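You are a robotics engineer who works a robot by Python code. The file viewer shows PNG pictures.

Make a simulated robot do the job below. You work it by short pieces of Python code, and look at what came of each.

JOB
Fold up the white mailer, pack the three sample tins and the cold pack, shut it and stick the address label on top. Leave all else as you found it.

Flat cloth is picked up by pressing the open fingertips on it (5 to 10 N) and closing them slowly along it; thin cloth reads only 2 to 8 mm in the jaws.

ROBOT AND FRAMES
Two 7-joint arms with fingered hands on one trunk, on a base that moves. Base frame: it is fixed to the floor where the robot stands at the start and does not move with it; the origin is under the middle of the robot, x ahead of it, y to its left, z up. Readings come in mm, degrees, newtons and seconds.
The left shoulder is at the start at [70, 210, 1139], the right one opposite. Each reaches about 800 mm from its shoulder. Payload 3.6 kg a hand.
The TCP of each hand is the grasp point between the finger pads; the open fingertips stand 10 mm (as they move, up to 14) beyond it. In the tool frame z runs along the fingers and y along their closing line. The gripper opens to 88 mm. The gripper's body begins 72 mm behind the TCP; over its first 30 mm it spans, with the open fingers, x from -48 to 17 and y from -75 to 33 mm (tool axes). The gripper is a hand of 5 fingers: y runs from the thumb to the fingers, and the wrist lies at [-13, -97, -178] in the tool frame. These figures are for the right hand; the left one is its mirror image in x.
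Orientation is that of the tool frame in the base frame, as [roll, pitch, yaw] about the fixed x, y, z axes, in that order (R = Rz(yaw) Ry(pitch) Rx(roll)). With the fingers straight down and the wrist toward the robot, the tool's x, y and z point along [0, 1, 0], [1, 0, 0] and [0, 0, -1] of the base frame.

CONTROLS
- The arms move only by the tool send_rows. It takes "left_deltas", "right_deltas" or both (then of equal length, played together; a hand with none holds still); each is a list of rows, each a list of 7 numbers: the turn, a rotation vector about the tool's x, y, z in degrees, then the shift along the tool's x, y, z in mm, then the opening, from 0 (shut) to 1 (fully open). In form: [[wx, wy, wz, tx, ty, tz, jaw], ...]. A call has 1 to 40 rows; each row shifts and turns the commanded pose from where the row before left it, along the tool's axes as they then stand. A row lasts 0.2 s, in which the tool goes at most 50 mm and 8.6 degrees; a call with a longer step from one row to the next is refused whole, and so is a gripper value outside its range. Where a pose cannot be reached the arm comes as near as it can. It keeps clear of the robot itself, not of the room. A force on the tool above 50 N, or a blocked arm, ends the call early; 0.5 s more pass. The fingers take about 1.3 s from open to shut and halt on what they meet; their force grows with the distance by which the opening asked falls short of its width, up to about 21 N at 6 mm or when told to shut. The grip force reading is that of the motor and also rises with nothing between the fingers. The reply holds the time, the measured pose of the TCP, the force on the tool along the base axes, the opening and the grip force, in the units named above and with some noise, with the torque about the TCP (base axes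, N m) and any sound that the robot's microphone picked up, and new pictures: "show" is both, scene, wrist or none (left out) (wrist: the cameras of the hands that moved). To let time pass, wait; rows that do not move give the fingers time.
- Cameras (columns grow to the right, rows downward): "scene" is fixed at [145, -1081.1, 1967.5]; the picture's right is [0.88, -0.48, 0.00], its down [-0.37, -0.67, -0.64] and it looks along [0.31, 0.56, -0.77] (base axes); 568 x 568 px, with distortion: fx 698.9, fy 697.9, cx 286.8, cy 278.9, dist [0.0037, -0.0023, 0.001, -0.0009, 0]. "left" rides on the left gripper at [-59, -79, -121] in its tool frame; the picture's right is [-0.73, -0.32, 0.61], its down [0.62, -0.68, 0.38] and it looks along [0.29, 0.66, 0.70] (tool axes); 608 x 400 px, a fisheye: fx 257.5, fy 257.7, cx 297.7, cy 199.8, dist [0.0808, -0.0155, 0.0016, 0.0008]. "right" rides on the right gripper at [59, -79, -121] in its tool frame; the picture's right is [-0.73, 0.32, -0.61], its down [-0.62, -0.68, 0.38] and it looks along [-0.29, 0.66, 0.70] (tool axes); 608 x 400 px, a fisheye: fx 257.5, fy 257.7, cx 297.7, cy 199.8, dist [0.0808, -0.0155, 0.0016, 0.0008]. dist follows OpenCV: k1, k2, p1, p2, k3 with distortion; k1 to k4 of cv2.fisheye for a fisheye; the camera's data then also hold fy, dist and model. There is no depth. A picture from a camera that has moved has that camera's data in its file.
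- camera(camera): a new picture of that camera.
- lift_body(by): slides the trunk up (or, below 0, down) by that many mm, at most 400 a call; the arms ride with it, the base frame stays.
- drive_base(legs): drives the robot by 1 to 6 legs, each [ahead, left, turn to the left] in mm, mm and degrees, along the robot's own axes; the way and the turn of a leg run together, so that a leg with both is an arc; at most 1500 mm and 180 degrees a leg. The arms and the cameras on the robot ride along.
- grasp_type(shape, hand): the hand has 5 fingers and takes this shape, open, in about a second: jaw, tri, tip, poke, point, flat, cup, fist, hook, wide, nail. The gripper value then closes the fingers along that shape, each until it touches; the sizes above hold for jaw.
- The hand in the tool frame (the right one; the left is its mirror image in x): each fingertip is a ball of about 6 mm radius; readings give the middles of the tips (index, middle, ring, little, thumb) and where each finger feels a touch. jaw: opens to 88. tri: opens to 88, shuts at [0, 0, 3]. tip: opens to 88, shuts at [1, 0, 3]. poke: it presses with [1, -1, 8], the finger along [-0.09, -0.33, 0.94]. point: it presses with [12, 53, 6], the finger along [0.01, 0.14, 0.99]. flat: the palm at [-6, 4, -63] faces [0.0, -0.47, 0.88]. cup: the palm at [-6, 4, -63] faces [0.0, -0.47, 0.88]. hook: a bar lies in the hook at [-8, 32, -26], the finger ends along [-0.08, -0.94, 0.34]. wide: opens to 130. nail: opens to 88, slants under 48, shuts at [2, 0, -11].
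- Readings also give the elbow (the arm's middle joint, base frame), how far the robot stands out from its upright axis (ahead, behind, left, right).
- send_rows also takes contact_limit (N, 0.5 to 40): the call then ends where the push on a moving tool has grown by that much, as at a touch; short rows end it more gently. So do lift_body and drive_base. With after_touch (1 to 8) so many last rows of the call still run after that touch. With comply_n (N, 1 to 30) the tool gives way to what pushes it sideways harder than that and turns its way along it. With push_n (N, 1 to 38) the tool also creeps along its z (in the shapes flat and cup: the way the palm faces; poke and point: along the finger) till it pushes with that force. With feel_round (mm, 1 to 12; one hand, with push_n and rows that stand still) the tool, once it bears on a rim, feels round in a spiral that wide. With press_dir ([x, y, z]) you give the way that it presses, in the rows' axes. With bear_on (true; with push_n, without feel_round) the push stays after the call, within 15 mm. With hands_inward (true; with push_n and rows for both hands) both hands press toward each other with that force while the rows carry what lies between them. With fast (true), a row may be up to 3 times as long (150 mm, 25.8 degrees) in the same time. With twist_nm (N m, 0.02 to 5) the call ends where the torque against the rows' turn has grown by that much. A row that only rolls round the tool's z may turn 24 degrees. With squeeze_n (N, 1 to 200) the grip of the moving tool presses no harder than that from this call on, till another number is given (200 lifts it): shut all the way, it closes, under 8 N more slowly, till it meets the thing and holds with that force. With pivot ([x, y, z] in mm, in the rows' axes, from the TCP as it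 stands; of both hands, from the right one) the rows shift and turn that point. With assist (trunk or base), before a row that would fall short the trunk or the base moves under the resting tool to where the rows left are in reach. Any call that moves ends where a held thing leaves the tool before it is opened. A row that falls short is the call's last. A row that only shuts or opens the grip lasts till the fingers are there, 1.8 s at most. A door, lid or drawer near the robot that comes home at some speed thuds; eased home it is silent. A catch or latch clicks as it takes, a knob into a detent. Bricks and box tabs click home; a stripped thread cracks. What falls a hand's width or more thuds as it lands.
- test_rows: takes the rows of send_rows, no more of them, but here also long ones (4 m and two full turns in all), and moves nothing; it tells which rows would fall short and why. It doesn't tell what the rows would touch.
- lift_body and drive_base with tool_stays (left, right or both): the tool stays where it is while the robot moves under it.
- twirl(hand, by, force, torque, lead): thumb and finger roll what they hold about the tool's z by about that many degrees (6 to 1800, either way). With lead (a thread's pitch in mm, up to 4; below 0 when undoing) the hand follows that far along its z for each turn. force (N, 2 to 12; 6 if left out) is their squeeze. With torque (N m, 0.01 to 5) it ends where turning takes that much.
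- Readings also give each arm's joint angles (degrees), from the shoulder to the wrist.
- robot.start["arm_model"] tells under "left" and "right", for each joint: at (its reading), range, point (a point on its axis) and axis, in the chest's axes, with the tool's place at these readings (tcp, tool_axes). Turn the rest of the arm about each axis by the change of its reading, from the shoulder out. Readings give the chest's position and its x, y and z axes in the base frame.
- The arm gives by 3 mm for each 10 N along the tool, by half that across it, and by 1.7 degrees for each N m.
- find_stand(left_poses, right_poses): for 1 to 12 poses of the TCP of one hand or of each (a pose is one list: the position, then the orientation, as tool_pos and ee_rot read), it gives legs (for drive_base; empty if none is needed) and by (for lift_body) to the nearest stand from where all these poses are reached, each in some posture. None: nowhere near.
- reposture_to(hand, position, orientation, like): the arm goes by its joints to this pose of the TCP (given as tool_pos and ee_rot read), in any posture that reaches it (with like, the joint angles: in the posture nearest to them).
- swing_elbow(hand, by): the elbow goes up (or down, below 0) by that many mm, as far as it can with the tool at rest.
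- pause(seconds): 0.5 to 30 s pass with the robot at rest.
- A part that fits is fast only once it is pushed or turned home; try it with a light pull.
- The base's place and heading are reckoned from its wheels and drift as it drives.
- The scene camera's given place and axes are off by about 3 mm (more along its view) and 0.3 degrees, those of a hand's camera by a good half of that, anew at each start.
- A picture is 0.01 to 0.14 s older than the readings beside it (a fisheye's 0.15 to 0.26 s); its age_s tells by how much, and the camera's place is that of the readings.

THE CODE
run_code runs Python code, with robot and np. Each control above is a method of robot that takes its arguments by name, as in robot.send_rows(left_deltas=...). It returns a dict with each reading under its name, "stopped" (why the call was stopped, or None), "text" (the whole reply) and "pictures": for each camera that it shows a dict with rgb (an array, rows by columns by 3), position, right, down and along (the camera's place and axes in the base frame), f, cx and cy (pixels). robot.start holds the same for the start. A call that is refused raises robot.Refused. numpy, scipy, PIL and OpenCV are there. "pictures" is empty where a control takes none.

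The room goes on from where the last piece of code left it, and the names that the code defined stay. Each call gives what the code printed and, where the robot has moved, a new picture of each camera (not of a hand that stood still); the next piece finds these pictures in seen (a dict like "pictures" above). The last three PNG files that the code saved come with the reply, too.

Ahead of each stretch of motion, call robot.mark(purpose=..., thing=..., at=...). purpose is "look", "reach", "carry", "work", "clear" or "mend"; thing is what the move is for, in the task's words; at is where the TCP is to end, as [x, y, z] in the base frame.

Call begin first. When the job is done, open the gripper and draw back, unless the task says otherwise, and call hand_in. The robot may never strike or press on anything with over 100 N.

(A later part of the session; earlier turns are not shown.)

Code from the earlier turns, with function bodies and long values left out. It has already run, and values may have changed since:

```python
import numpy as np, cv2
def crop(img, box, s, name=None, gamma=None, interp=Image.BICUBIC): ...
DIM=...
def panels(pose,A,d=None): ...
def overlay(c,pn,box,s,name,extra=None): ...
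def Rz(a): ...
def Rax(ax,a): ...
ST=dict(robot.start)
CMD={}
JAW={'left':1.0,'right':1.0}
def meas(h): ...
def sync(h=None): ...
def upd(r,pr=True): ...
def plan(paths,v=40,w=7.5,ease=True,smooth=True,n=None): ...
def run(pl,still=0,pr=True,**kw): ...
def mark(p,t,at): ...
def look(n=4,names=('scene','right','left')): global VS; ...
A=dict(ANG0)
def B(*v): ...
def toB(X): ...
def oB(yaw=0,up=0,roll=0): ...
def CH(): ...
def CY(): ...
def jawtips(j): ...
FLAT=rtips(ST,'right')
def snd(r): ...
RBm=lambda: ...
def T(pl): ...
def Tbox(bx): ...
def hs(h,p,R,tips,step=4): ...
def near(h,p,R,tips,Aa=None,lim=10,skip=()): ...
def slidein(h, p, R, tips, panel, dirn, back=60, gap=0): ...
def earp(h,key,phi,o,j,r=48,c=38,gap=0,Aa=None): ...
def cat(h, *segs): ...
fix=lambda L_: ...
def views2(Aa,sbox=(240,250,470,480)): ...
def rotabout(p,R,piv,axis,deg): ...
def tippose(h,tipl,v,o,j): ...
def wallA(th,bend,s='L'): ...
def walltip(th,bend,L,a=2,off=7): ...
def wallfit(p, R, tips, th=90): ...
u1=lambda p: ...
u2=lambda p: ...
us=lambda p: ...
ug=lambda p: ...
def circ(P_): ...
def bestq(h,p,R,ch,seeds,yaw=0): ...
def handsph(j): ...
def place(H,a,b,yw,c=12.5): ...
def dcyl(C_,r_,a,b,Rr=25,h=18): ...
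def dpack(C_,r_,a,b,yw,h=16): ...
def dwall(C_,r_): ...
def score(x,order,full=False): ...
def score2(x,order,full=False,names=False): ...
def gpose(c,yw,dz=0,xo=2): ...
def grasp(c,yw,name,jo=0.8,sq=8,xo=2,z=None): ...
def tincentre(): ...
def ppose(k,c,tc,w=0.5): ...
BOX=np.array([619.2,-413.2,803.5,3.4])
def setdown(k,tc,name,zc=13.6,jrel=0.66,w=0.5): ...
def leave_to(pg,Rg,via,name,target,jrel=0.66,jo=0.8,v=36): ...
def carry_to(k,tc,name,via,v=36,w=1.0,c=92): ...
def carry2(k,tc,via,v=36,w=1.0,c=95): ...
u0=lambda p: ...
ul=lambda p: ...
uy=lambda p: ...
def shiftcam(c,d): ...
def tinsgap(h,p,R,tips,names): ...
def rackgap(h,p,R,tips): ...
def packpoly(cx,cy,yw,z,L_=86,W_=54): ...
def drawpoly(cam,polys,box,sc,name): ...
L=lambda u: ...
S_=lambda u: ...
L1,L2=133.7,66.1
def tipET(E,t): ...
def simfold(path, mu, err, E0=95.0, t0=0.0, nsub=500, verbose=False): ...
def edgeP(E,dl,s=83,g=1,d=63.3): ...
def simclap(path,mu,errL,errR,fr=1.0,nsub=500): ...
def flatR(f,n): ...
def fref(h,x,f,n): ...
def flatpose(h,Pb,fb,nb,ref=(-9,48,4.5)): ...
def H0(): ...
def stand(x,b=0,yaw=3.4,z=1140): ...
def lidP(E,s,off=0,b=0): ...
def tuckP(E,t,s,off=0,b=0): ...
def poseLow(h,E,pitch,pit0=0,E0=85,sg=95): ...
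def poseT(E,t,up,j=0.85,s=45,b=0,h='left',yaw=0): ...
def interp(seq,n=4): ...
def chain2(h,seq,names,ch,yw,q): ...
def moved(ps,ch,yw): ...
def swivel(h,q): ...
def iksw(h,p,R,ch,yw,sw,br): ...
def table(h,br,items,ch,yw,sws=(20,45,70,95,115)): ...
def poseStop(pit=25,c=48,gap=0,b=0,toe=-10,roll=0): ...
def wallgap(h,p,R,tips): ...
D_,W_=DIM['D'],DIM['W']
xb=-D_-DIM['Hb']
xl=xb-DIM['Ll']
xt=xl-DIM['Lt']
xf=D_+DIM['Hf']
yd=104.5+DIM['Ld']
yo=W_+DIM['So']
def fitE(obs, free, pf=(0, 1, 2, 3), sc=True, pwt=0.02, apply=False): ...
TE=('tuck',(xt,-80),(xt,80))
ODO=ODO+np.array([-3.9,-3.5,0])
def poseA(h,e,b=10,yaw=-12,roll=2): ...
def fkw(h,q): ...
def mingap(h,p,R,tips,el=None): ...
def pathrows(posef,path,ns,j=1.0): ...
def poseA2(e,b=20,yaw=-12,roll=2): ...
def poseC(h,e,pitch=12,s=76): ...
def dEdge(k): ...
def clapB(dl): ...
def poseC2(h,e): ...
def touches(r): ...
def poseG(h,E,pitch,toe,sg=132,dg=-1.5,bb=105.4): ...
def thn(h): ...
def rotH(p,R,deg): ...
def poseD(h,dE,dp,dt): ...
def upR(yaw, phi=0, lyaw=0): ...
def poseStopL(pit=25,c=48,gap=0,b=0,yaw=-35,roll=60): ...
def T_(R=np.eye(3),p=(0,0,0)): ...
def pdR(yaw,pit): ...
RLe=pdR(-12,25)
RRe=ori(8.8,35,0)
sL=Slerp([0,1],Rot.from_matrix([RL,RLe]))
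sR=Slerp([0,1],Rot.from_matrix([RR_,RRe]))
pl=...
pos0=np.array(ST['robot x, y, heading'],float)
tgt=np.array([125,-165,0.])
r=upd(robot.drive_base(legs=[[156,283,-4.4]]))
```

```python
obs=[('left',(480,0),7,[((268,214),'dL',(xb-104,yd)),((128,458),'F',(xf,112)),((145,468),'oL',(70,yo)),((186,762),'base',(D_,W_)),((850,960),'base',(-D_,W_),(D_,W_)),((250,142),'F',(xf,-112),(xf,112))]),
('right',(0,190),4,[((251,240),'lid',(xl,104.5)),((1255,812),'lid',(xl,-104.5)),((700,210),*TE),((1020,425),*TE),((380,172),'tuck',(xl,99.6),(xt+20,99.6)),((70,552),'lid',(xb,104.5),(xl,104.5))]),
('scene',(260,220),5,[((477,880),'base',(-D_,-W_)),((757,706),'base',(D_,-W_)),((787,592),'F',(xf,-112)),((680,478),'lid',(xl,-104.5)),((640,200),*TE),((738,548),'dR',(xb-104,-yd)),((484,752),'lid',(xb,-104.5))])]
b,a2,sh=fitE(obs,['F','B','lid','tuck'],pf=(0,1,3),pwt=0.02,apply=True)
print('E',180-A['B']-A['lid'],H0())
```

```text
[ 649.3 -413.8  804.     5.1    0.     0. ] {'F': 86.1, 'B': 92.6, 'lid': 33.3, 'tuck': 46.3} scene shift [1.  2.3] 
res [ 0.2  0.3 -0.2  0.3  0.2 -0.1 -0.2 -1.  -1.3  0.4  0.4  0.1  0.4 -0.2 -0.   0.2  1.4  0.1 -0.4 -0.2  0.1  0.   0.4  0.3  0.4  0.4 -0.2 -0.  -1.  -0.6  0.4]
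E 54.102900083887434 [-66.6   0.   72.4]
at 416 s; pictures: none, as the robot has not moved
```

```python
ODO=ODO+np.array([1,2.3,0]); A.update(dL=87,dR=87)
def AE(E,t): return dict(lid=180-A['B']-E,tuck=t)
def poseT2(e,j=0.85):
    E,t,s,up,off=e; R=oB(0,up,0); return B(tuckP(E,t,s,7+off,0))-R@jawtips(j)[1],R
def thumbgap(p,R,j,E):
    c_=toB(p+R@jawtips(j)[4])-H0();e=np.radians(E);return round(-c_[0]*np.sin(e)+c_[2]*np.cos(e)-7,1),round(c_[0]*np.cos(e)+c_[2]*np.sin(e))
def poseStopL(gap=0,c=38,b=-9,yaw=-21,pit=25):
    Rp=Rz(yaw)@Rax((0,1,0),pit)
    return flatpose('left',(-DIM['D']-c*np.cos(np.radians(A['B']))-7-gap,b,c),Rp@np.array([1,0,0.]),Rp@np.array([0,0,-1.]),ref=(-8.7,70.4,0.6))
pathT=[(54,46,51,21,10),(54,46,51,21,0),(50,58,50,18,0),(46,70,48.5,14.5,0),(43,82,47,11,0),(41,94,46,8,0),(40,104,45,6.5,0),(32,104,45,-1.5,0),(23,104,45,-10.5,0)]
for e in pathT:
    p,R=poseT2(e);print(e,thumbgap(p,R,0.85,e[0]),near('right',p,R,jawtips(0.85),AE(*e[:2]),lim=8),np.round(tuckP(e[0],e[1],66.1),1))
ps=poseStopL();print([np.round(toB(ps[0]+ps[1]@(t_*[-1,1,1])),1).tolist() for t_ in FLAT],near('left',*ps,FLAT,lim=25))
sync(); JAW['left']=1.0; JAW['right']=1.0
pS=poseStopL(12); pT=poseT2(pathT[0])
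pl=plan({'left':[(np.array([575,-150,975.]),pdR(-16,25),1.0),(pS[0]+RBm()@[-25,45,25],pS[1],1.0),(*pS,1.0)],'right':[(pT[0]+np.array([3,0,30]),oB(0,27,0),0.87),(*pT,0.85)]},v=40,w=7)
print(len(pl['left']),T(pl))
for eL,eR in zip(pl['left'],pl['right']):
    a1=hs('left',eL[0],eL[1],FLAT);a2=hs('right',eR[0],eR[1],jawtips(eR[2]))
    print(np.round(toB(eL[0])),near('left',eL[0],eL[1],FLAT,lim=25),near('right',eR[0],eR[1],jawtips(eR[2]),lim=14),'hands',round((np.linalg.norm(a1[0][:,None]-a2[0][None],axis=2)-a1[1][:,None]-a2[1][None]).min()))
```

```text
(54, 46, 51, 21, 10) (np.float64(16.4), 109) [] [ 77.5   0.  189.8]
(54, 46, 51, 21, 0) (np.float64(9.5), 102) ['tuck-t1 0'] [ 77.5   0.  189.8]
(50, 58, 50, 18, 0) (np.float64(1.3), 93) ['lid-t4 0', 'tuck-t1 0'] [ 84.8   0.  165.7]
(46, 70, 48.5, 14.5, 0) (np.float64(-3.8), 83) ['lid-t4 -5', 'tuck-t0 -0'] [ 86.7   0.  141.7]
(43, 82, 47, 11, 0) (np.float64(-5.5), 74) ['lid-t4 -6', 'tuck-t0 -0'] [ 82.6   0.  122. ]
(41, 94, 46, 8, 0) (np.float64(-5.1), 65) ['lid-t4 -6', 'tuck-t0 -0'] [ 74.1   0.  107.4]
(40, 104, 45, 6.5, 0) (np.float64(-3.4), 58) ['lid-t4 -4', 'tuck-t0 -0'] [64.8  0.  99. ]
(32, 104, 45, -1.5, 0) (np.float64(-3.4), 58) ['lid-t4 -4', 'tuck-t0 -0'] [67.3  0.  80.4]
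(23, 104, 45, -10.5, 0) (np.float64(-3.4), 58) ['F-t1 4', 'lid-t4 -4', 'tuck-t0 -0'] [66.9  0.  59.4]
[[-88.7, -23.6, 41.6], [-75.1, -9.0, 38.0], [-75.0, 11.0, 40.5], [-86.9, 35.0, 49.6], [-129.4, -33.7, 58.3]] ['B-t2 0', 'lid-f2 15']
test 15 rows: left hand would fall short: row 15 (row 15: the arm would meet the robot's body; short by 4.0 mm and 0.0 degrees; another posture of the arm reaches the last pose; with assist the robot looks for a place from which the rows are in reach)
left fingertips at the last pose, as now bent (base frame): [[550.0, -444.0, 846.0], [564.0, -428.0, 841.0], [562.0, -408.0, 845.0], [547.0, -385.0, 852.0], [511.0, -458.0, 863.0]]
right fingertips at the last pose, as now bent (base frame): [[713.0, -391.0, 1012.0], [716.0, -405.0, 1010.0], [716.0, -419.0, 1014.0], [710.0, -433.0, 1028.0], [621.0, -405.0, 977.0]]
15 False
[ 58. 383. 188.] [] [] hands 266
[ 37. 362. 187.] [] [] hands 240
[  9. 335. 184.] [] [] hands 207
[-18. 306. 179.] [] [] hands 177
[-44. 277. 173.] [] [] hands 149
[-69. 247. 164.] [] [] hands 126
[-95. 220. 152.] [] [] hands 113
[-119.  193.  135.] [] [] hands 112
[-142.  166.  117.] [] [] hands 109
[-163.  139.   97.] [] [] hands 110
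[-181.  111.   76.] [] [] hands 114
[-193.   80.   54.] [] [] hands 116
[-195.   47.   34.] [] [] hands 110
[-180.   24.   22.] ['B-t2 20'] ['tuck-t1 12'] hands 97
[-172.   14.   16.] ['B-t2 12', 'lid-f2 25'] ['tuck-t1 10'] hands 92
at 418 s; pictures: scene
```

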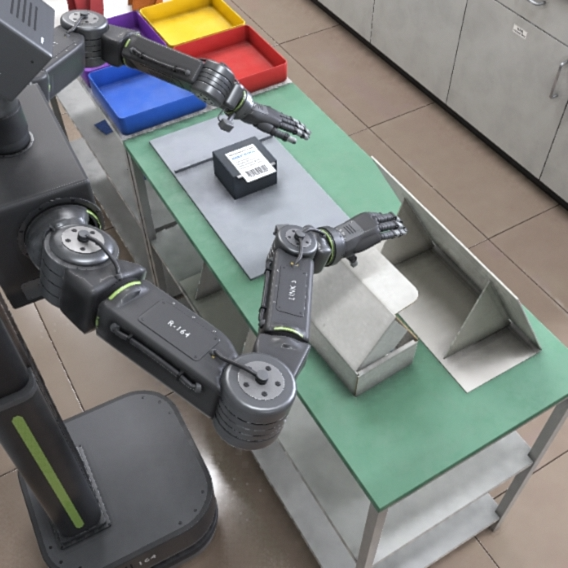

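```python
def poseStopL(gap=0,c=38,b=-14,yaw=-47,pit=25):
    Rp=Rz(yaw)@Rax((0,1,0),pit)
    return flatpose('left',(-DIM['D']-c*np.cos(np.radians(A['B']))-7-gap,b,c),Rp@np.array([1,0,0.]),Rp@np.array([0,0,-1.]),ref=(-27.4,63,1.3))
pathT=[(54,46,51,21,10),(54,46,51,21,0),(50,58,50,15,0),(46,70,48.5,9,0),(43,82,47,5,0),(41,94,46,3,0),(40,104,45,3.5,0),(32,104,45,-4,0),(23,104,45,-13,0)]
print([thumbgap(*poseT2(e),0.85,e[0]) for e in pathT])
ps=poseStopL();print([np.round(toB(ps[0]+ps[1]@(t_*[-1,1,1])),1).tolist() for t_ in FLAT],near('left',*ps,FLAT,lim=25))
pS=poseStopL(12); pT=poseT2(pathT[0])
pl=plan({'left':[(np.array([575,-150,965.]),pdR(-28,25),1.0),(pS[0]+RBm()@[-15,45,25],pS[1],1.0),(*pS,1.0)],'right':[(pT[0]+np.array([3,0,30]),oB(0,27,0),0.87),(*pT,0.85)]},v=40,w=7)
print(len(pl['left']))
full={'left':pl['left']+[(*ps,1.0)]*8,'right':pl['right']+[(*poseT2(e),0.85) for e in pathT[1:]]}; print(T(full))
print([near('left',e[0],e[1],FLAT,lim=20) for e in pl['left']])
print([rackgap('right',*poseT2(e),jawtips(0.85)) for e in pathT])
```

```text
[(np.float64(16.4), 109), (np.float64(9.5), 102), (np.float64(5.1), 96), (np.float64(3.0), 88), (np.float64(1.9), 79), (np.float64(1.0), 70), (np.float64(0.3), 60), (np.float64(-0.3), 60), (np.float64(-0.3), 60)]
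[[-102.6, -39.1, 39.1], [-84.0, -31.9, 35.5], [-75.2, -14.0, 38.0], [-75.3, 12.9, 47.1], [-143.6, -30.3, 55.8]] ['B-t2 0', 'lid-f3 10']
15
test 23 rows: every row is in reach
left fingertips at the last pose, as now bent (base frame): [[550.0, -460.0, 843.0], [569.0, -451.0, 839.0], [576.0, -432.0, 842.0], [573.0, -405.0, 849.0], [509.0, -455.0, 860.0]]
right fingertips at the last pose, as now bent (base frame): [[724.0, -391.0, 885.0], [726.0, -405.0, 883.0], [728.0, -418.0, 887.0], [731.0, -431.0, 903.0], [629.0, -404.0, 909.0]]
True
[[], [], [], [], [], [], [], [], [], [], [], [], [], ['B-t2 18'], ['B-t2 12', 'lid-f3 20']]
['f2 105', 'f2 107', 'f1 100', 'f2 102', 'f2 110', 'f2 120', 'f2 129', 'f0 129', 'f0 121']
at 420 s; pictures: scene
```

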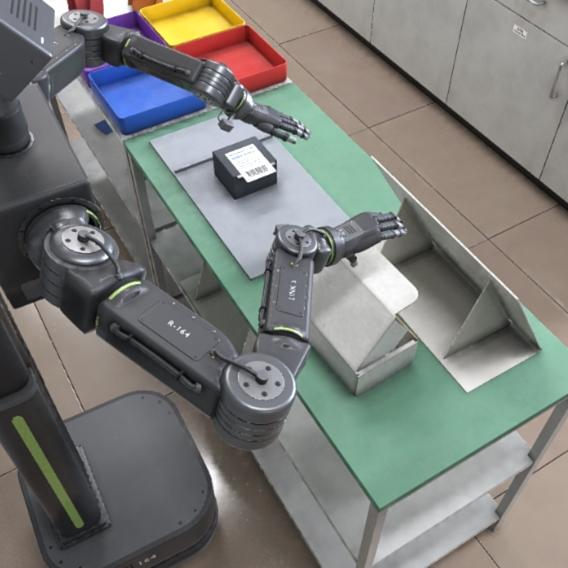

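```python
oldR=VS['right']['rgb'].astype(float); look(2,('right',))
d_=np.abs(VS['right']['rgb'].astype(float)-oldR)[200:400,20:230].mean(2); print('change',np.round(np.percentile(d_,[50,99,99.8]),1))
if np.percentile(d_,99)<25:
    mark('reach','white mailer tuck flap',pT[0])
    r=run(pl,still=1)
    look(3)
views2({},sbox=(260,220,450,410))
```

```text
change [ 8.7 27.7 46. ]
Traceback (most recent call last):
  File "code249", line 8, in <module>
    views2({},sbox=(260,220,450,410))
    ~~~~~~^^^^^^^^^^^^^^^^^^^^^^^^^^^
  File "code128", line 8, in views2
    overlay(VS['scene'],pn,sbox,5,'a.png'); overlay(VS['right'],pn,(0,0,608,400),2,'b.png'); overlay(VS['left'],pn,(0,0,608,400),2,'c.png')
            ~~^^^^^^^^^
KeyError: 'scene'
at 422 s; pictures: none, as the robot has not moved
```

```python
look(3); views2({},sbox=(260,220,450,410))
r=robot.camera(camera='scene'); print(r['text'][:600])
```

```text
taken
at 426 s; pictures: a.png, b.png, c.png
```

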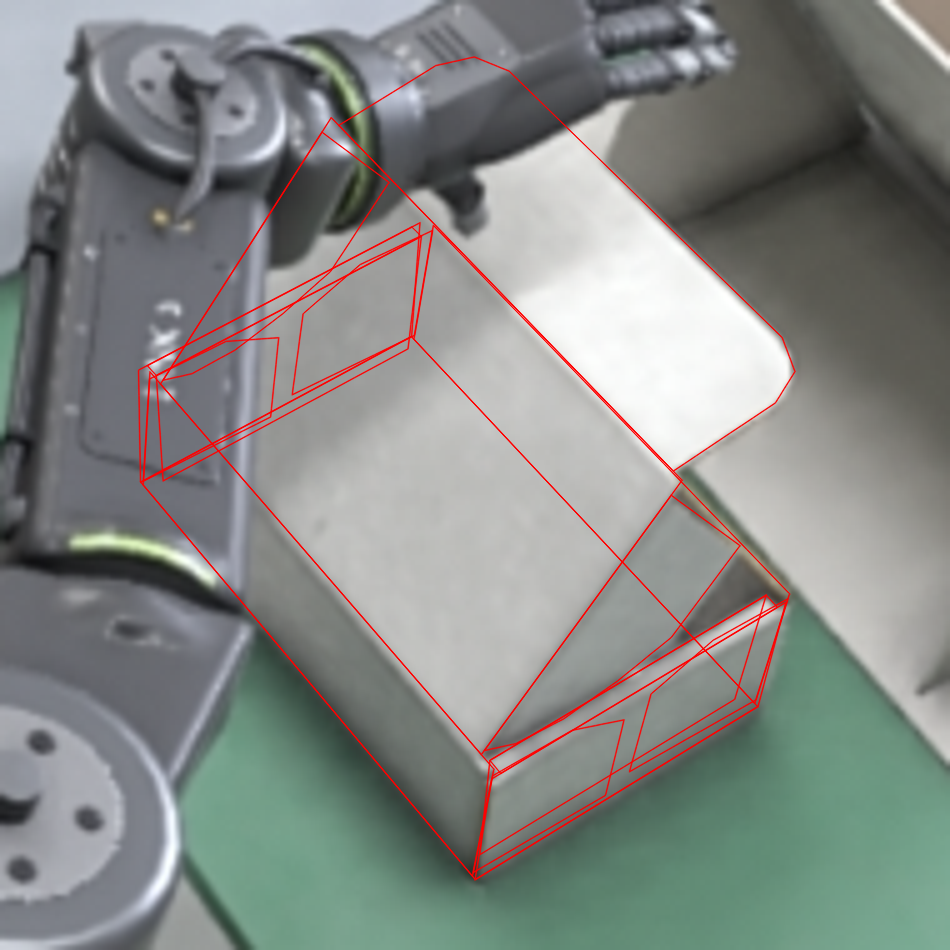

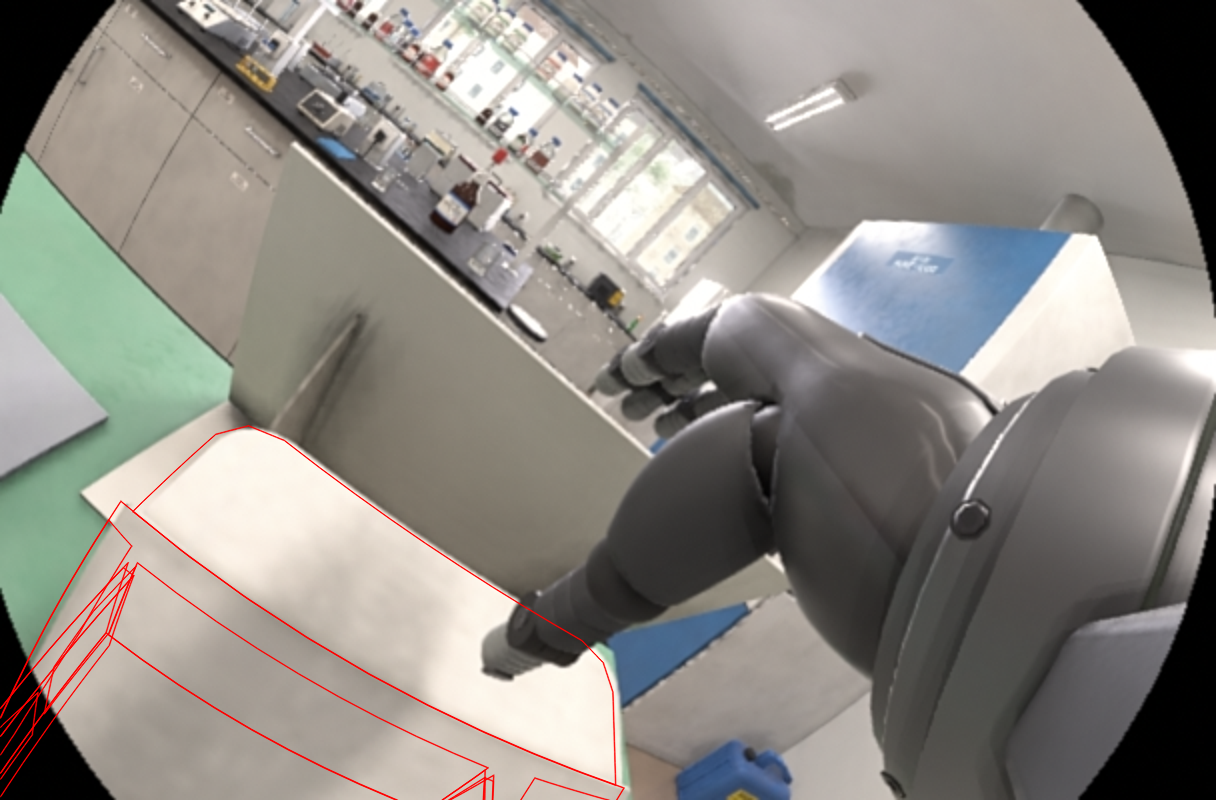

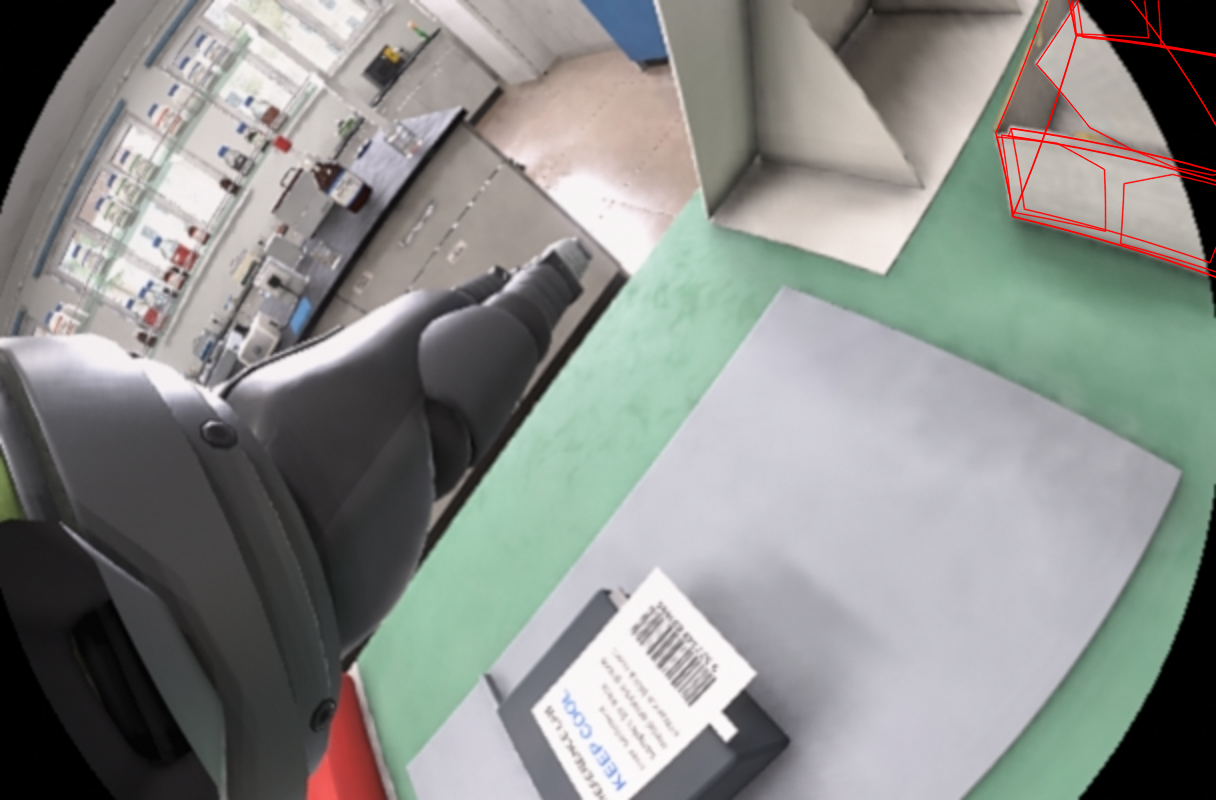

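```python
mark('reach','white mailer tuck flap',pT[0])
r=run(pl,still=1)
look(3); views2({},sbox=(260,220,450,410))
```

```text
t 429.9 stopped: None ["left joints allow a turn about the tool's z of: [50.0, -20.0]", "right joints allow a turn about the tool's z of: [30.0, -40.0]"]
  l [483.4, -400.5, 819.4] [176.8, -0.1, 48.1] F [-0.2, 0.0, 0.7] T [0.0, 0.0, -0.03] op 0.0 0.1 q [ 46.  -6. -96.  85.  11. -64.  62.]
  r [667.0, -400.7, 995.0] [159.0, -0.1, 95.3] F [-0.1, -0.4, -0.5] T [-0.01, 0.01, 0.02] op 73.6 0.1 q [ 69.  65. -88. 122.  15. -54.  78.]
   err left [-1.9  1.5  1.5] 0.1 deg
   err right [-0.2  2.4 -0.7] 0.2 deg
at 430 s; pictures: scene, right, left, a.png, b.png, c.png
```

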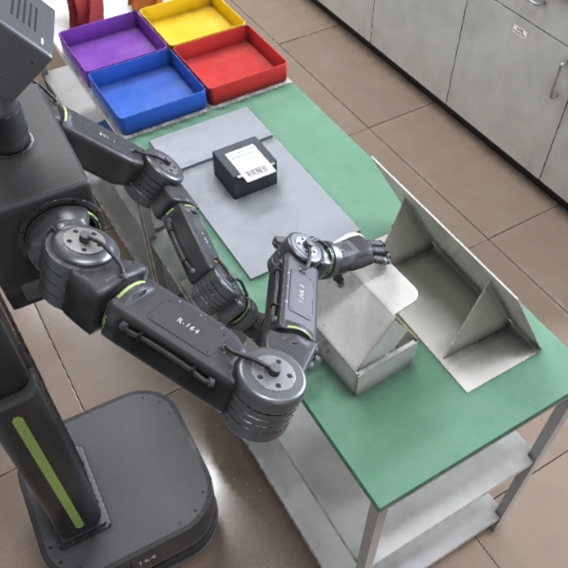

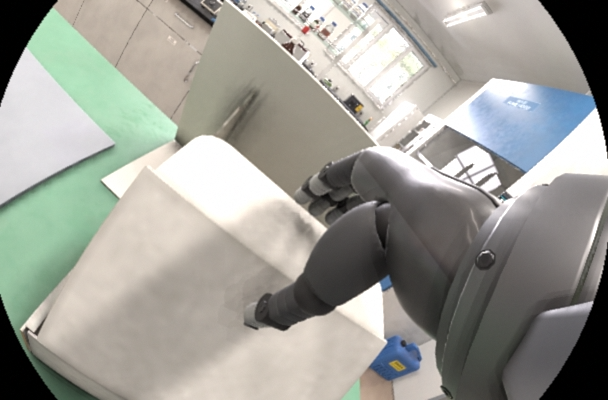

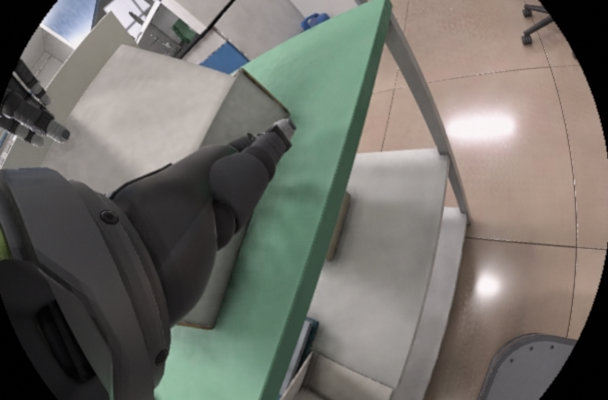

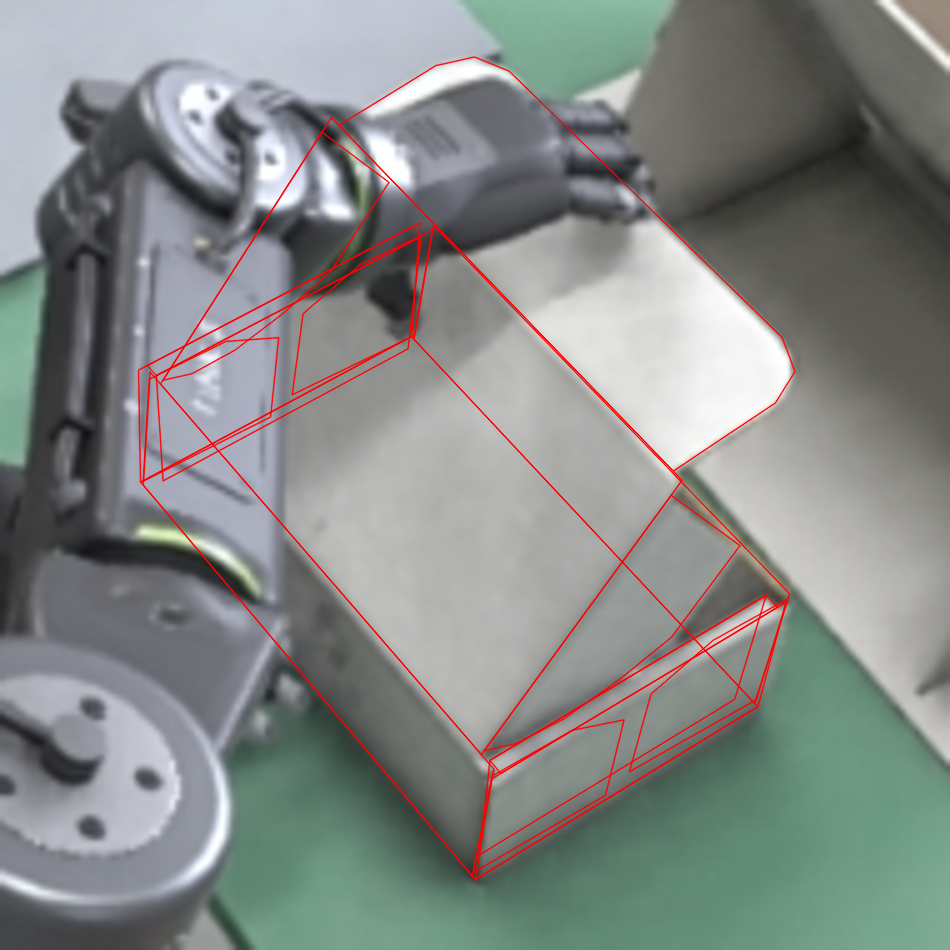

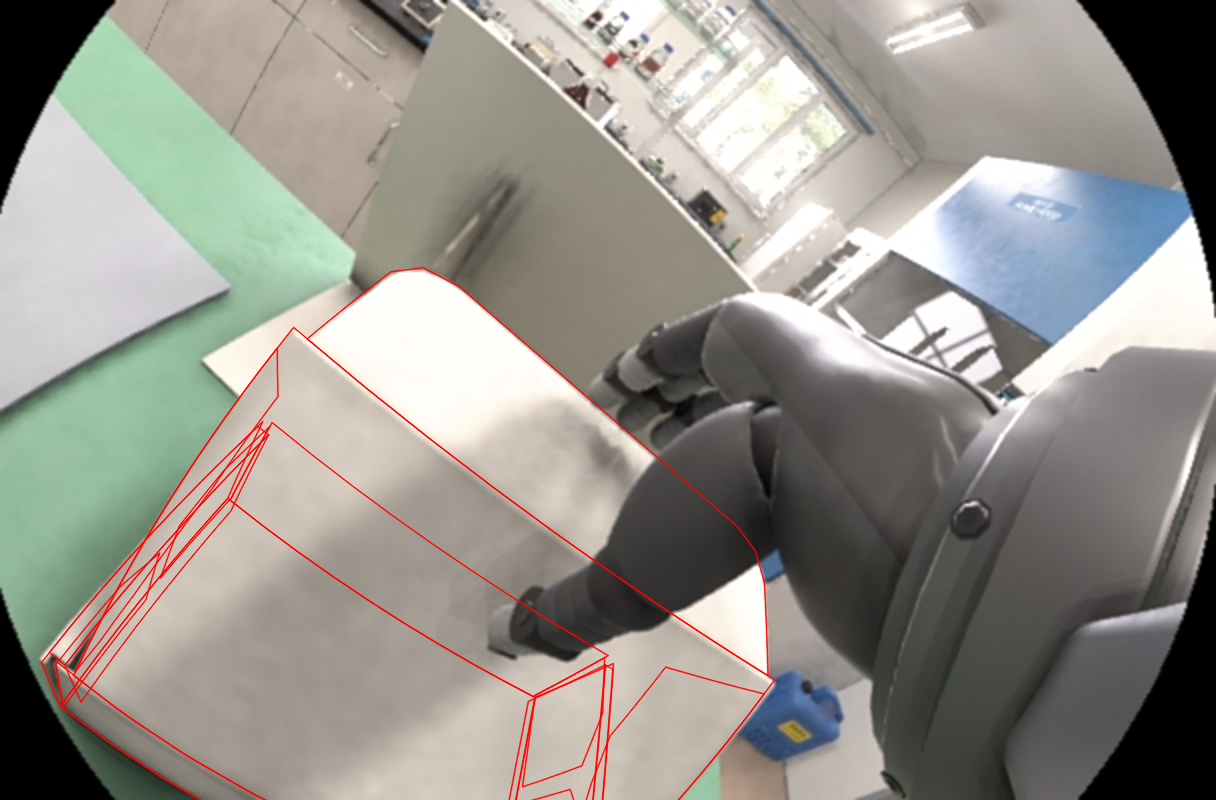

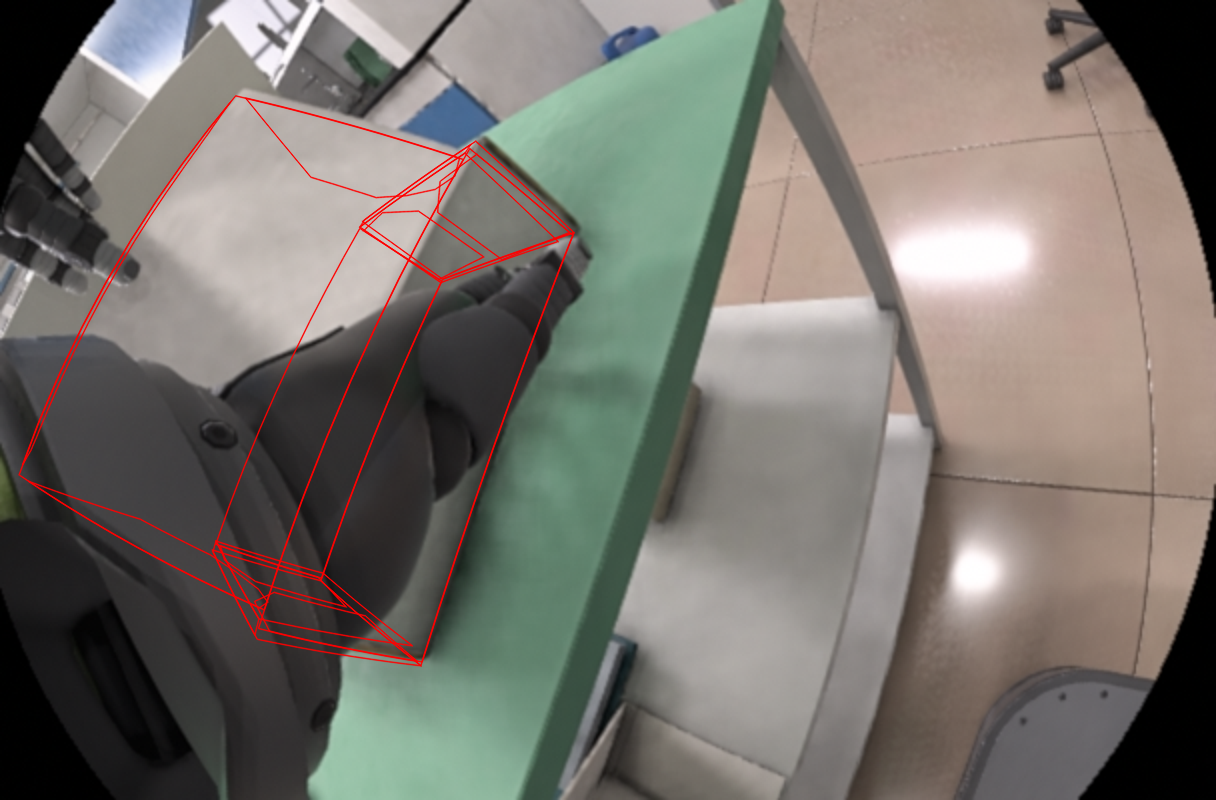

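```python
sync(); JAW['right']=0.85
rowsR=pathrows(poseT2,pathT[:7],[2,3,2,2,2,3],j=0.85)
psg=poseStopL(1.0); p0,R0=CMD['left']
rowsL=[(p0+(psg[0]-p0)*t_,psg[1],1.0) for t_ in (0.45,0.85,1.0)]; rowsL+=[rowsL[-1]]*(len(rowsR)-3)
mark('work','white mailer tuck flap',rowsR[-1][0])
r=run({'left':rowsL,'right':rowsR},still=2)
touches(r)
look(3); views2(AE(40,103),sbox=(270,230,440,410))
```

```text
t 433.6 stopped: None ['left_mean force: [-2.29, -0.16, -0.87]', 'left_touch: [-, -, [30.4, 87.9, -19.4], [49.0, 68.2, -30.0], -]', 'right_mean force: [2.51, -0.18, 7.73]', 'right_touch: [[4.9, 39.5, 6.9], [-8.4, 40.8, 5.9], [-22.3, 38.0, 2.2], -, [0.6, -39.7, 7.1]]', "left joints allow a turn about the tool's z of: [50.0, -20.0]", "right joints allow a turn about the tool's z of: [120.0, -30.0]"]
  l [496.5, -400.0, 817.2] [176.9, 0.3, 47.8] F [-2.4, 0.6, -0.4] T [0.04, -0.03, -0.06] op 0.0 0.0 q [ 44.  -6. -92.  82.  11. -62.  58.]
  r [669.0, -403.1, 929.4] [177.0, 0.2, 94.9] F [2.3, -0.3, 6.4] T [-0.02, 0.16, 0.06] op 77.0 5.1 q [ 72.  57. -93. 109.  37. -53.  65.]
   err left [ 0.2  1.  -0.7] 0.4 deg
   err right [2.1 0.  4.2] 0.6 deg
left [None, None, ([30.0, 68.0, -1.0], [-3.1, -15.7, -35.3]), ([49.0, 46.0, -1.0], [-3.1, 11.9, -25.9]), None]
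right [([5.0, 38.0, 45.0], [127.0, 13.7, 48.1]), ([-8.0, 39.0, 43.0], [128.2, 0.4, 49.2]), ([-22.0, 35.0, 41.0], [125.2, -13.5, 52.8]), None, ([1.0, -32.0, 82.0], [47.9, 9.6, 43.8])]
at 434 s; pictures: scene, right, left, a.png, b.png, c.png
```

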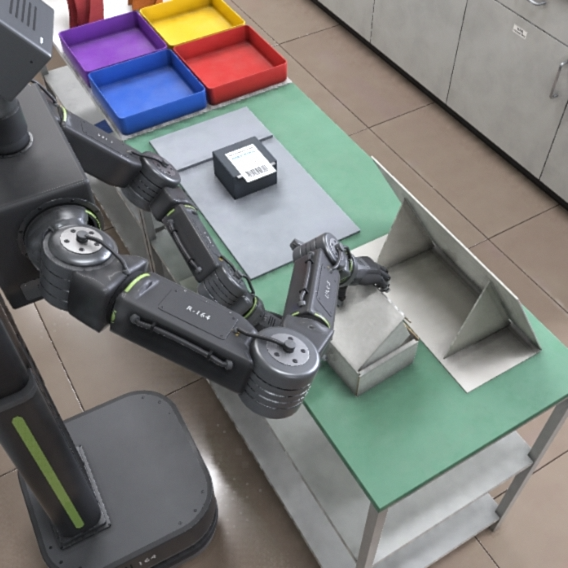

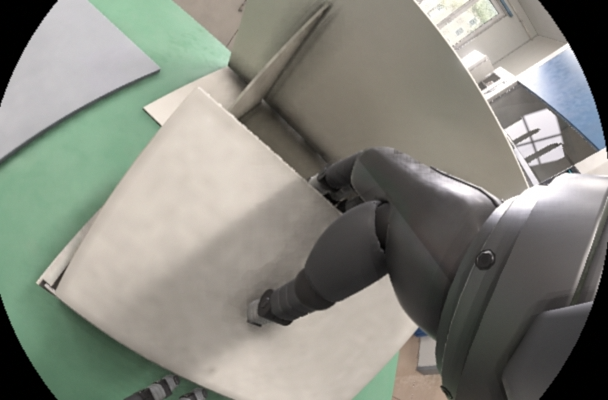

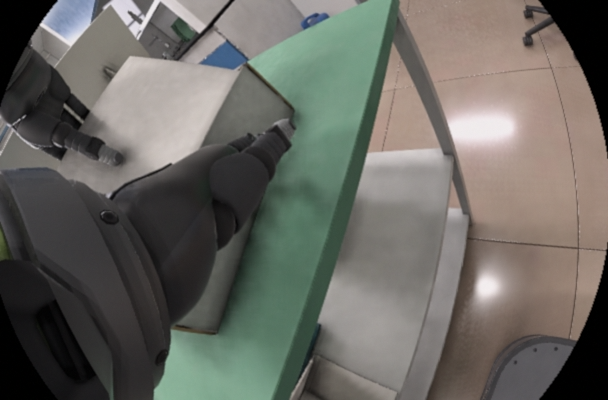

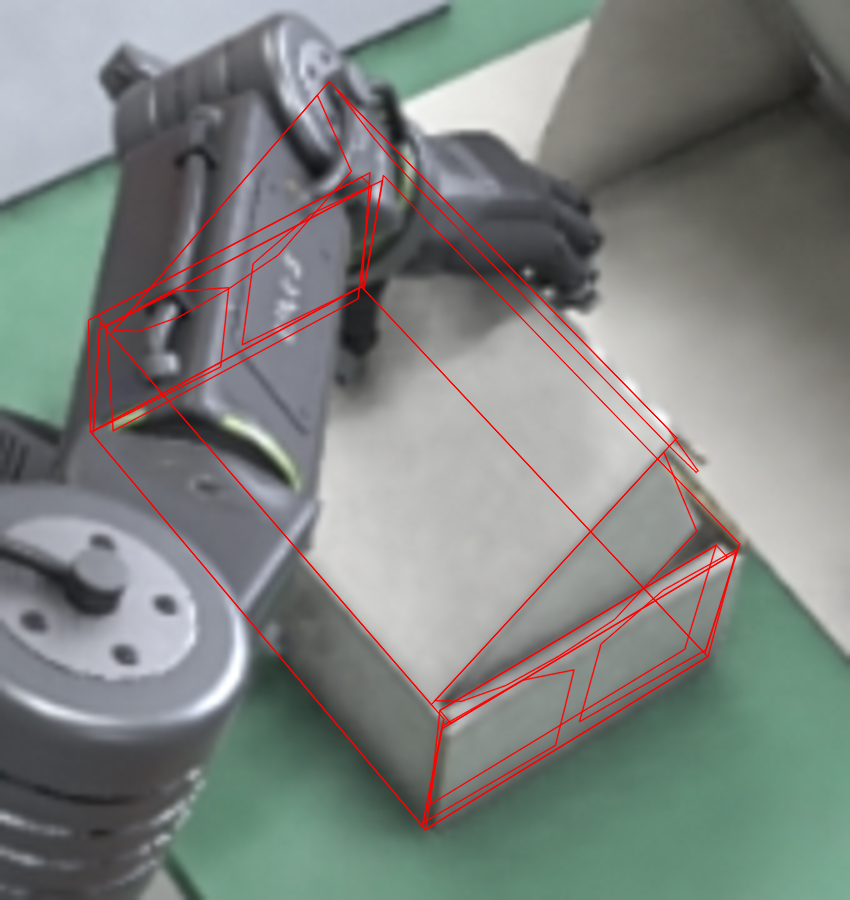

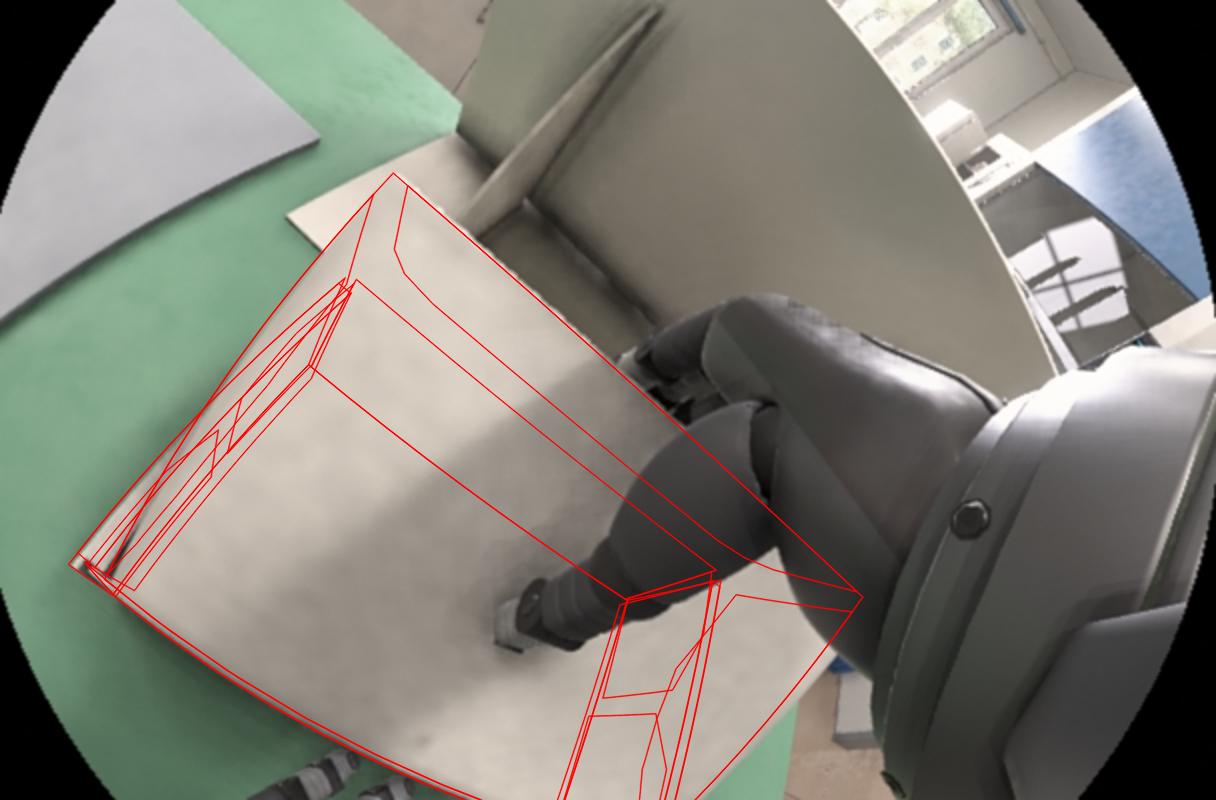

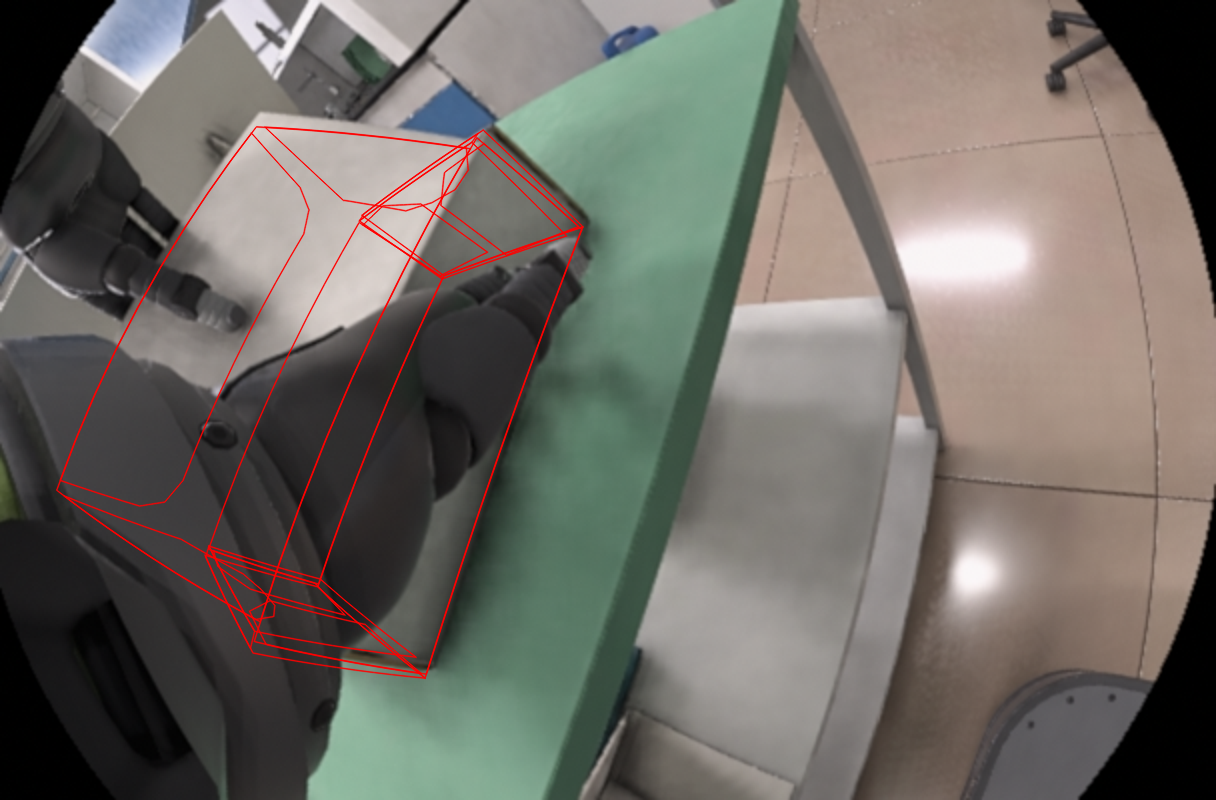

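```python
piv=B(H0()); axb=RBm()[:,1]
p0,R0=CMD['right']
rowsR=[]
for dE,k in ((0,0.5),(2,1.0),(5,1.0),(8,1.0)):
    p1,R1=rotH(p0-R0[:,1]*3.3*k,R0,dE); rowsR.append((p1,R1,0.85-0.075*k))
mark('work','white mailer tuck flap',rowsR[-1][0])
r=run({'right':rowsR},still=2,squeeze_n=15)
def tuckstate():
    p,R=meas('right');t=[None if x is None else toB(p+R@np.array(x))-H0() for x in ST['right_touch']]
    th=t[4];E=np.degrees(np.arctan2(th[2],th[0])-np.arcsin(0.9/np.hypot(th[0],th[2])))
    f_=np.mean([x for x in t[:3] if x is not None],0);d=f_-(lidP(E,L1)-H0());s=np.hypot(d[0],d[2]);tau=E-np.degrees(np.arctan2(d[2],d[0])-np.arcsin(0.9/s))
    print('E %.1f tau %.1f s %.1f tip'%(E,tau,s),np.round(tuckP(E,tau,L2),1),'radius %.1f'%np.linalg.norm(tipET(E,tau)));return E,tau
touches(r); E_,tau_=tuckstate()
look(3); views2(AE(E_,tau_),sbox=(340,290,440,400))
overlay(VS['scene'],panels(BOX,dict(A,**AE(E_,tau_))),(370,300,430,360),14,'b.png'); crop(VS['scene']['rgb'],(370,300,430,360),14,'c.png'); overlay(VS['right'],panels(BOX,dict(A,**AE(E_,tau_))),(0,0,608,400),2,'a.png')
```

```text
t 435.5 stopped: None ['left_mean force: [-2.63, -0.78, -0.63]', 'left_touch: [-, -, -, [50.3, 68.0, -30.4], -]', 'right_mean force: [2.27, -0.07, 4.52]', 'right_touch: [[5.5, 38.0, 5.5], [-8.6, 38.1, 4.6], [-23.2, 35.7, 1.7], -, [-0.4, -38.0, 6.0]]', "right joints allow a turn about the tool's z of: [100.0, -100.0]"]
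  l [496.5, -400.4, 817.4] [176.9, 0.3, 47.8] F [-2.7, -1.7, -0.3] T [0.02, -0.05, -0.08] op 0.0 0.0 q [ 44.  -6. -92.  82.  11. -62.  58.]
  r [670.2, -404.4, 916.5] [-175.2, -0.1, 95.2] F [2.1, -0.6, 4.1] T [-0.05, 0.05, 0.02] op 71.8 4.6 q [ 73.  54. -94. 103.  48. -55.  57.]
   err right [ 0.6 -1.5  3.4] 0.3 deg
left [None, None, None, ([50.0, 46.0, -2.0], [-2.4, 12.5, -25.3]), None]
right [([6.0, 36.0, 44.0], [125.6, 13.1, 31.4]), ([-9.0, 36.0, 43.0], [125.8, -1.0, 32.3]), ([-23.0, 32.0, 42.0], [123.7, -15.6, 35.3]), None, ([-0.0, -31.0, 80.0], [49.9, 7.1, 37.3])]
E 35.9 tau 106.7 s 48.5 tip [63.5  0.  88.5] radius 131.0
at 435 s; pictures: scene, right, b.png, c.png, a.png
```

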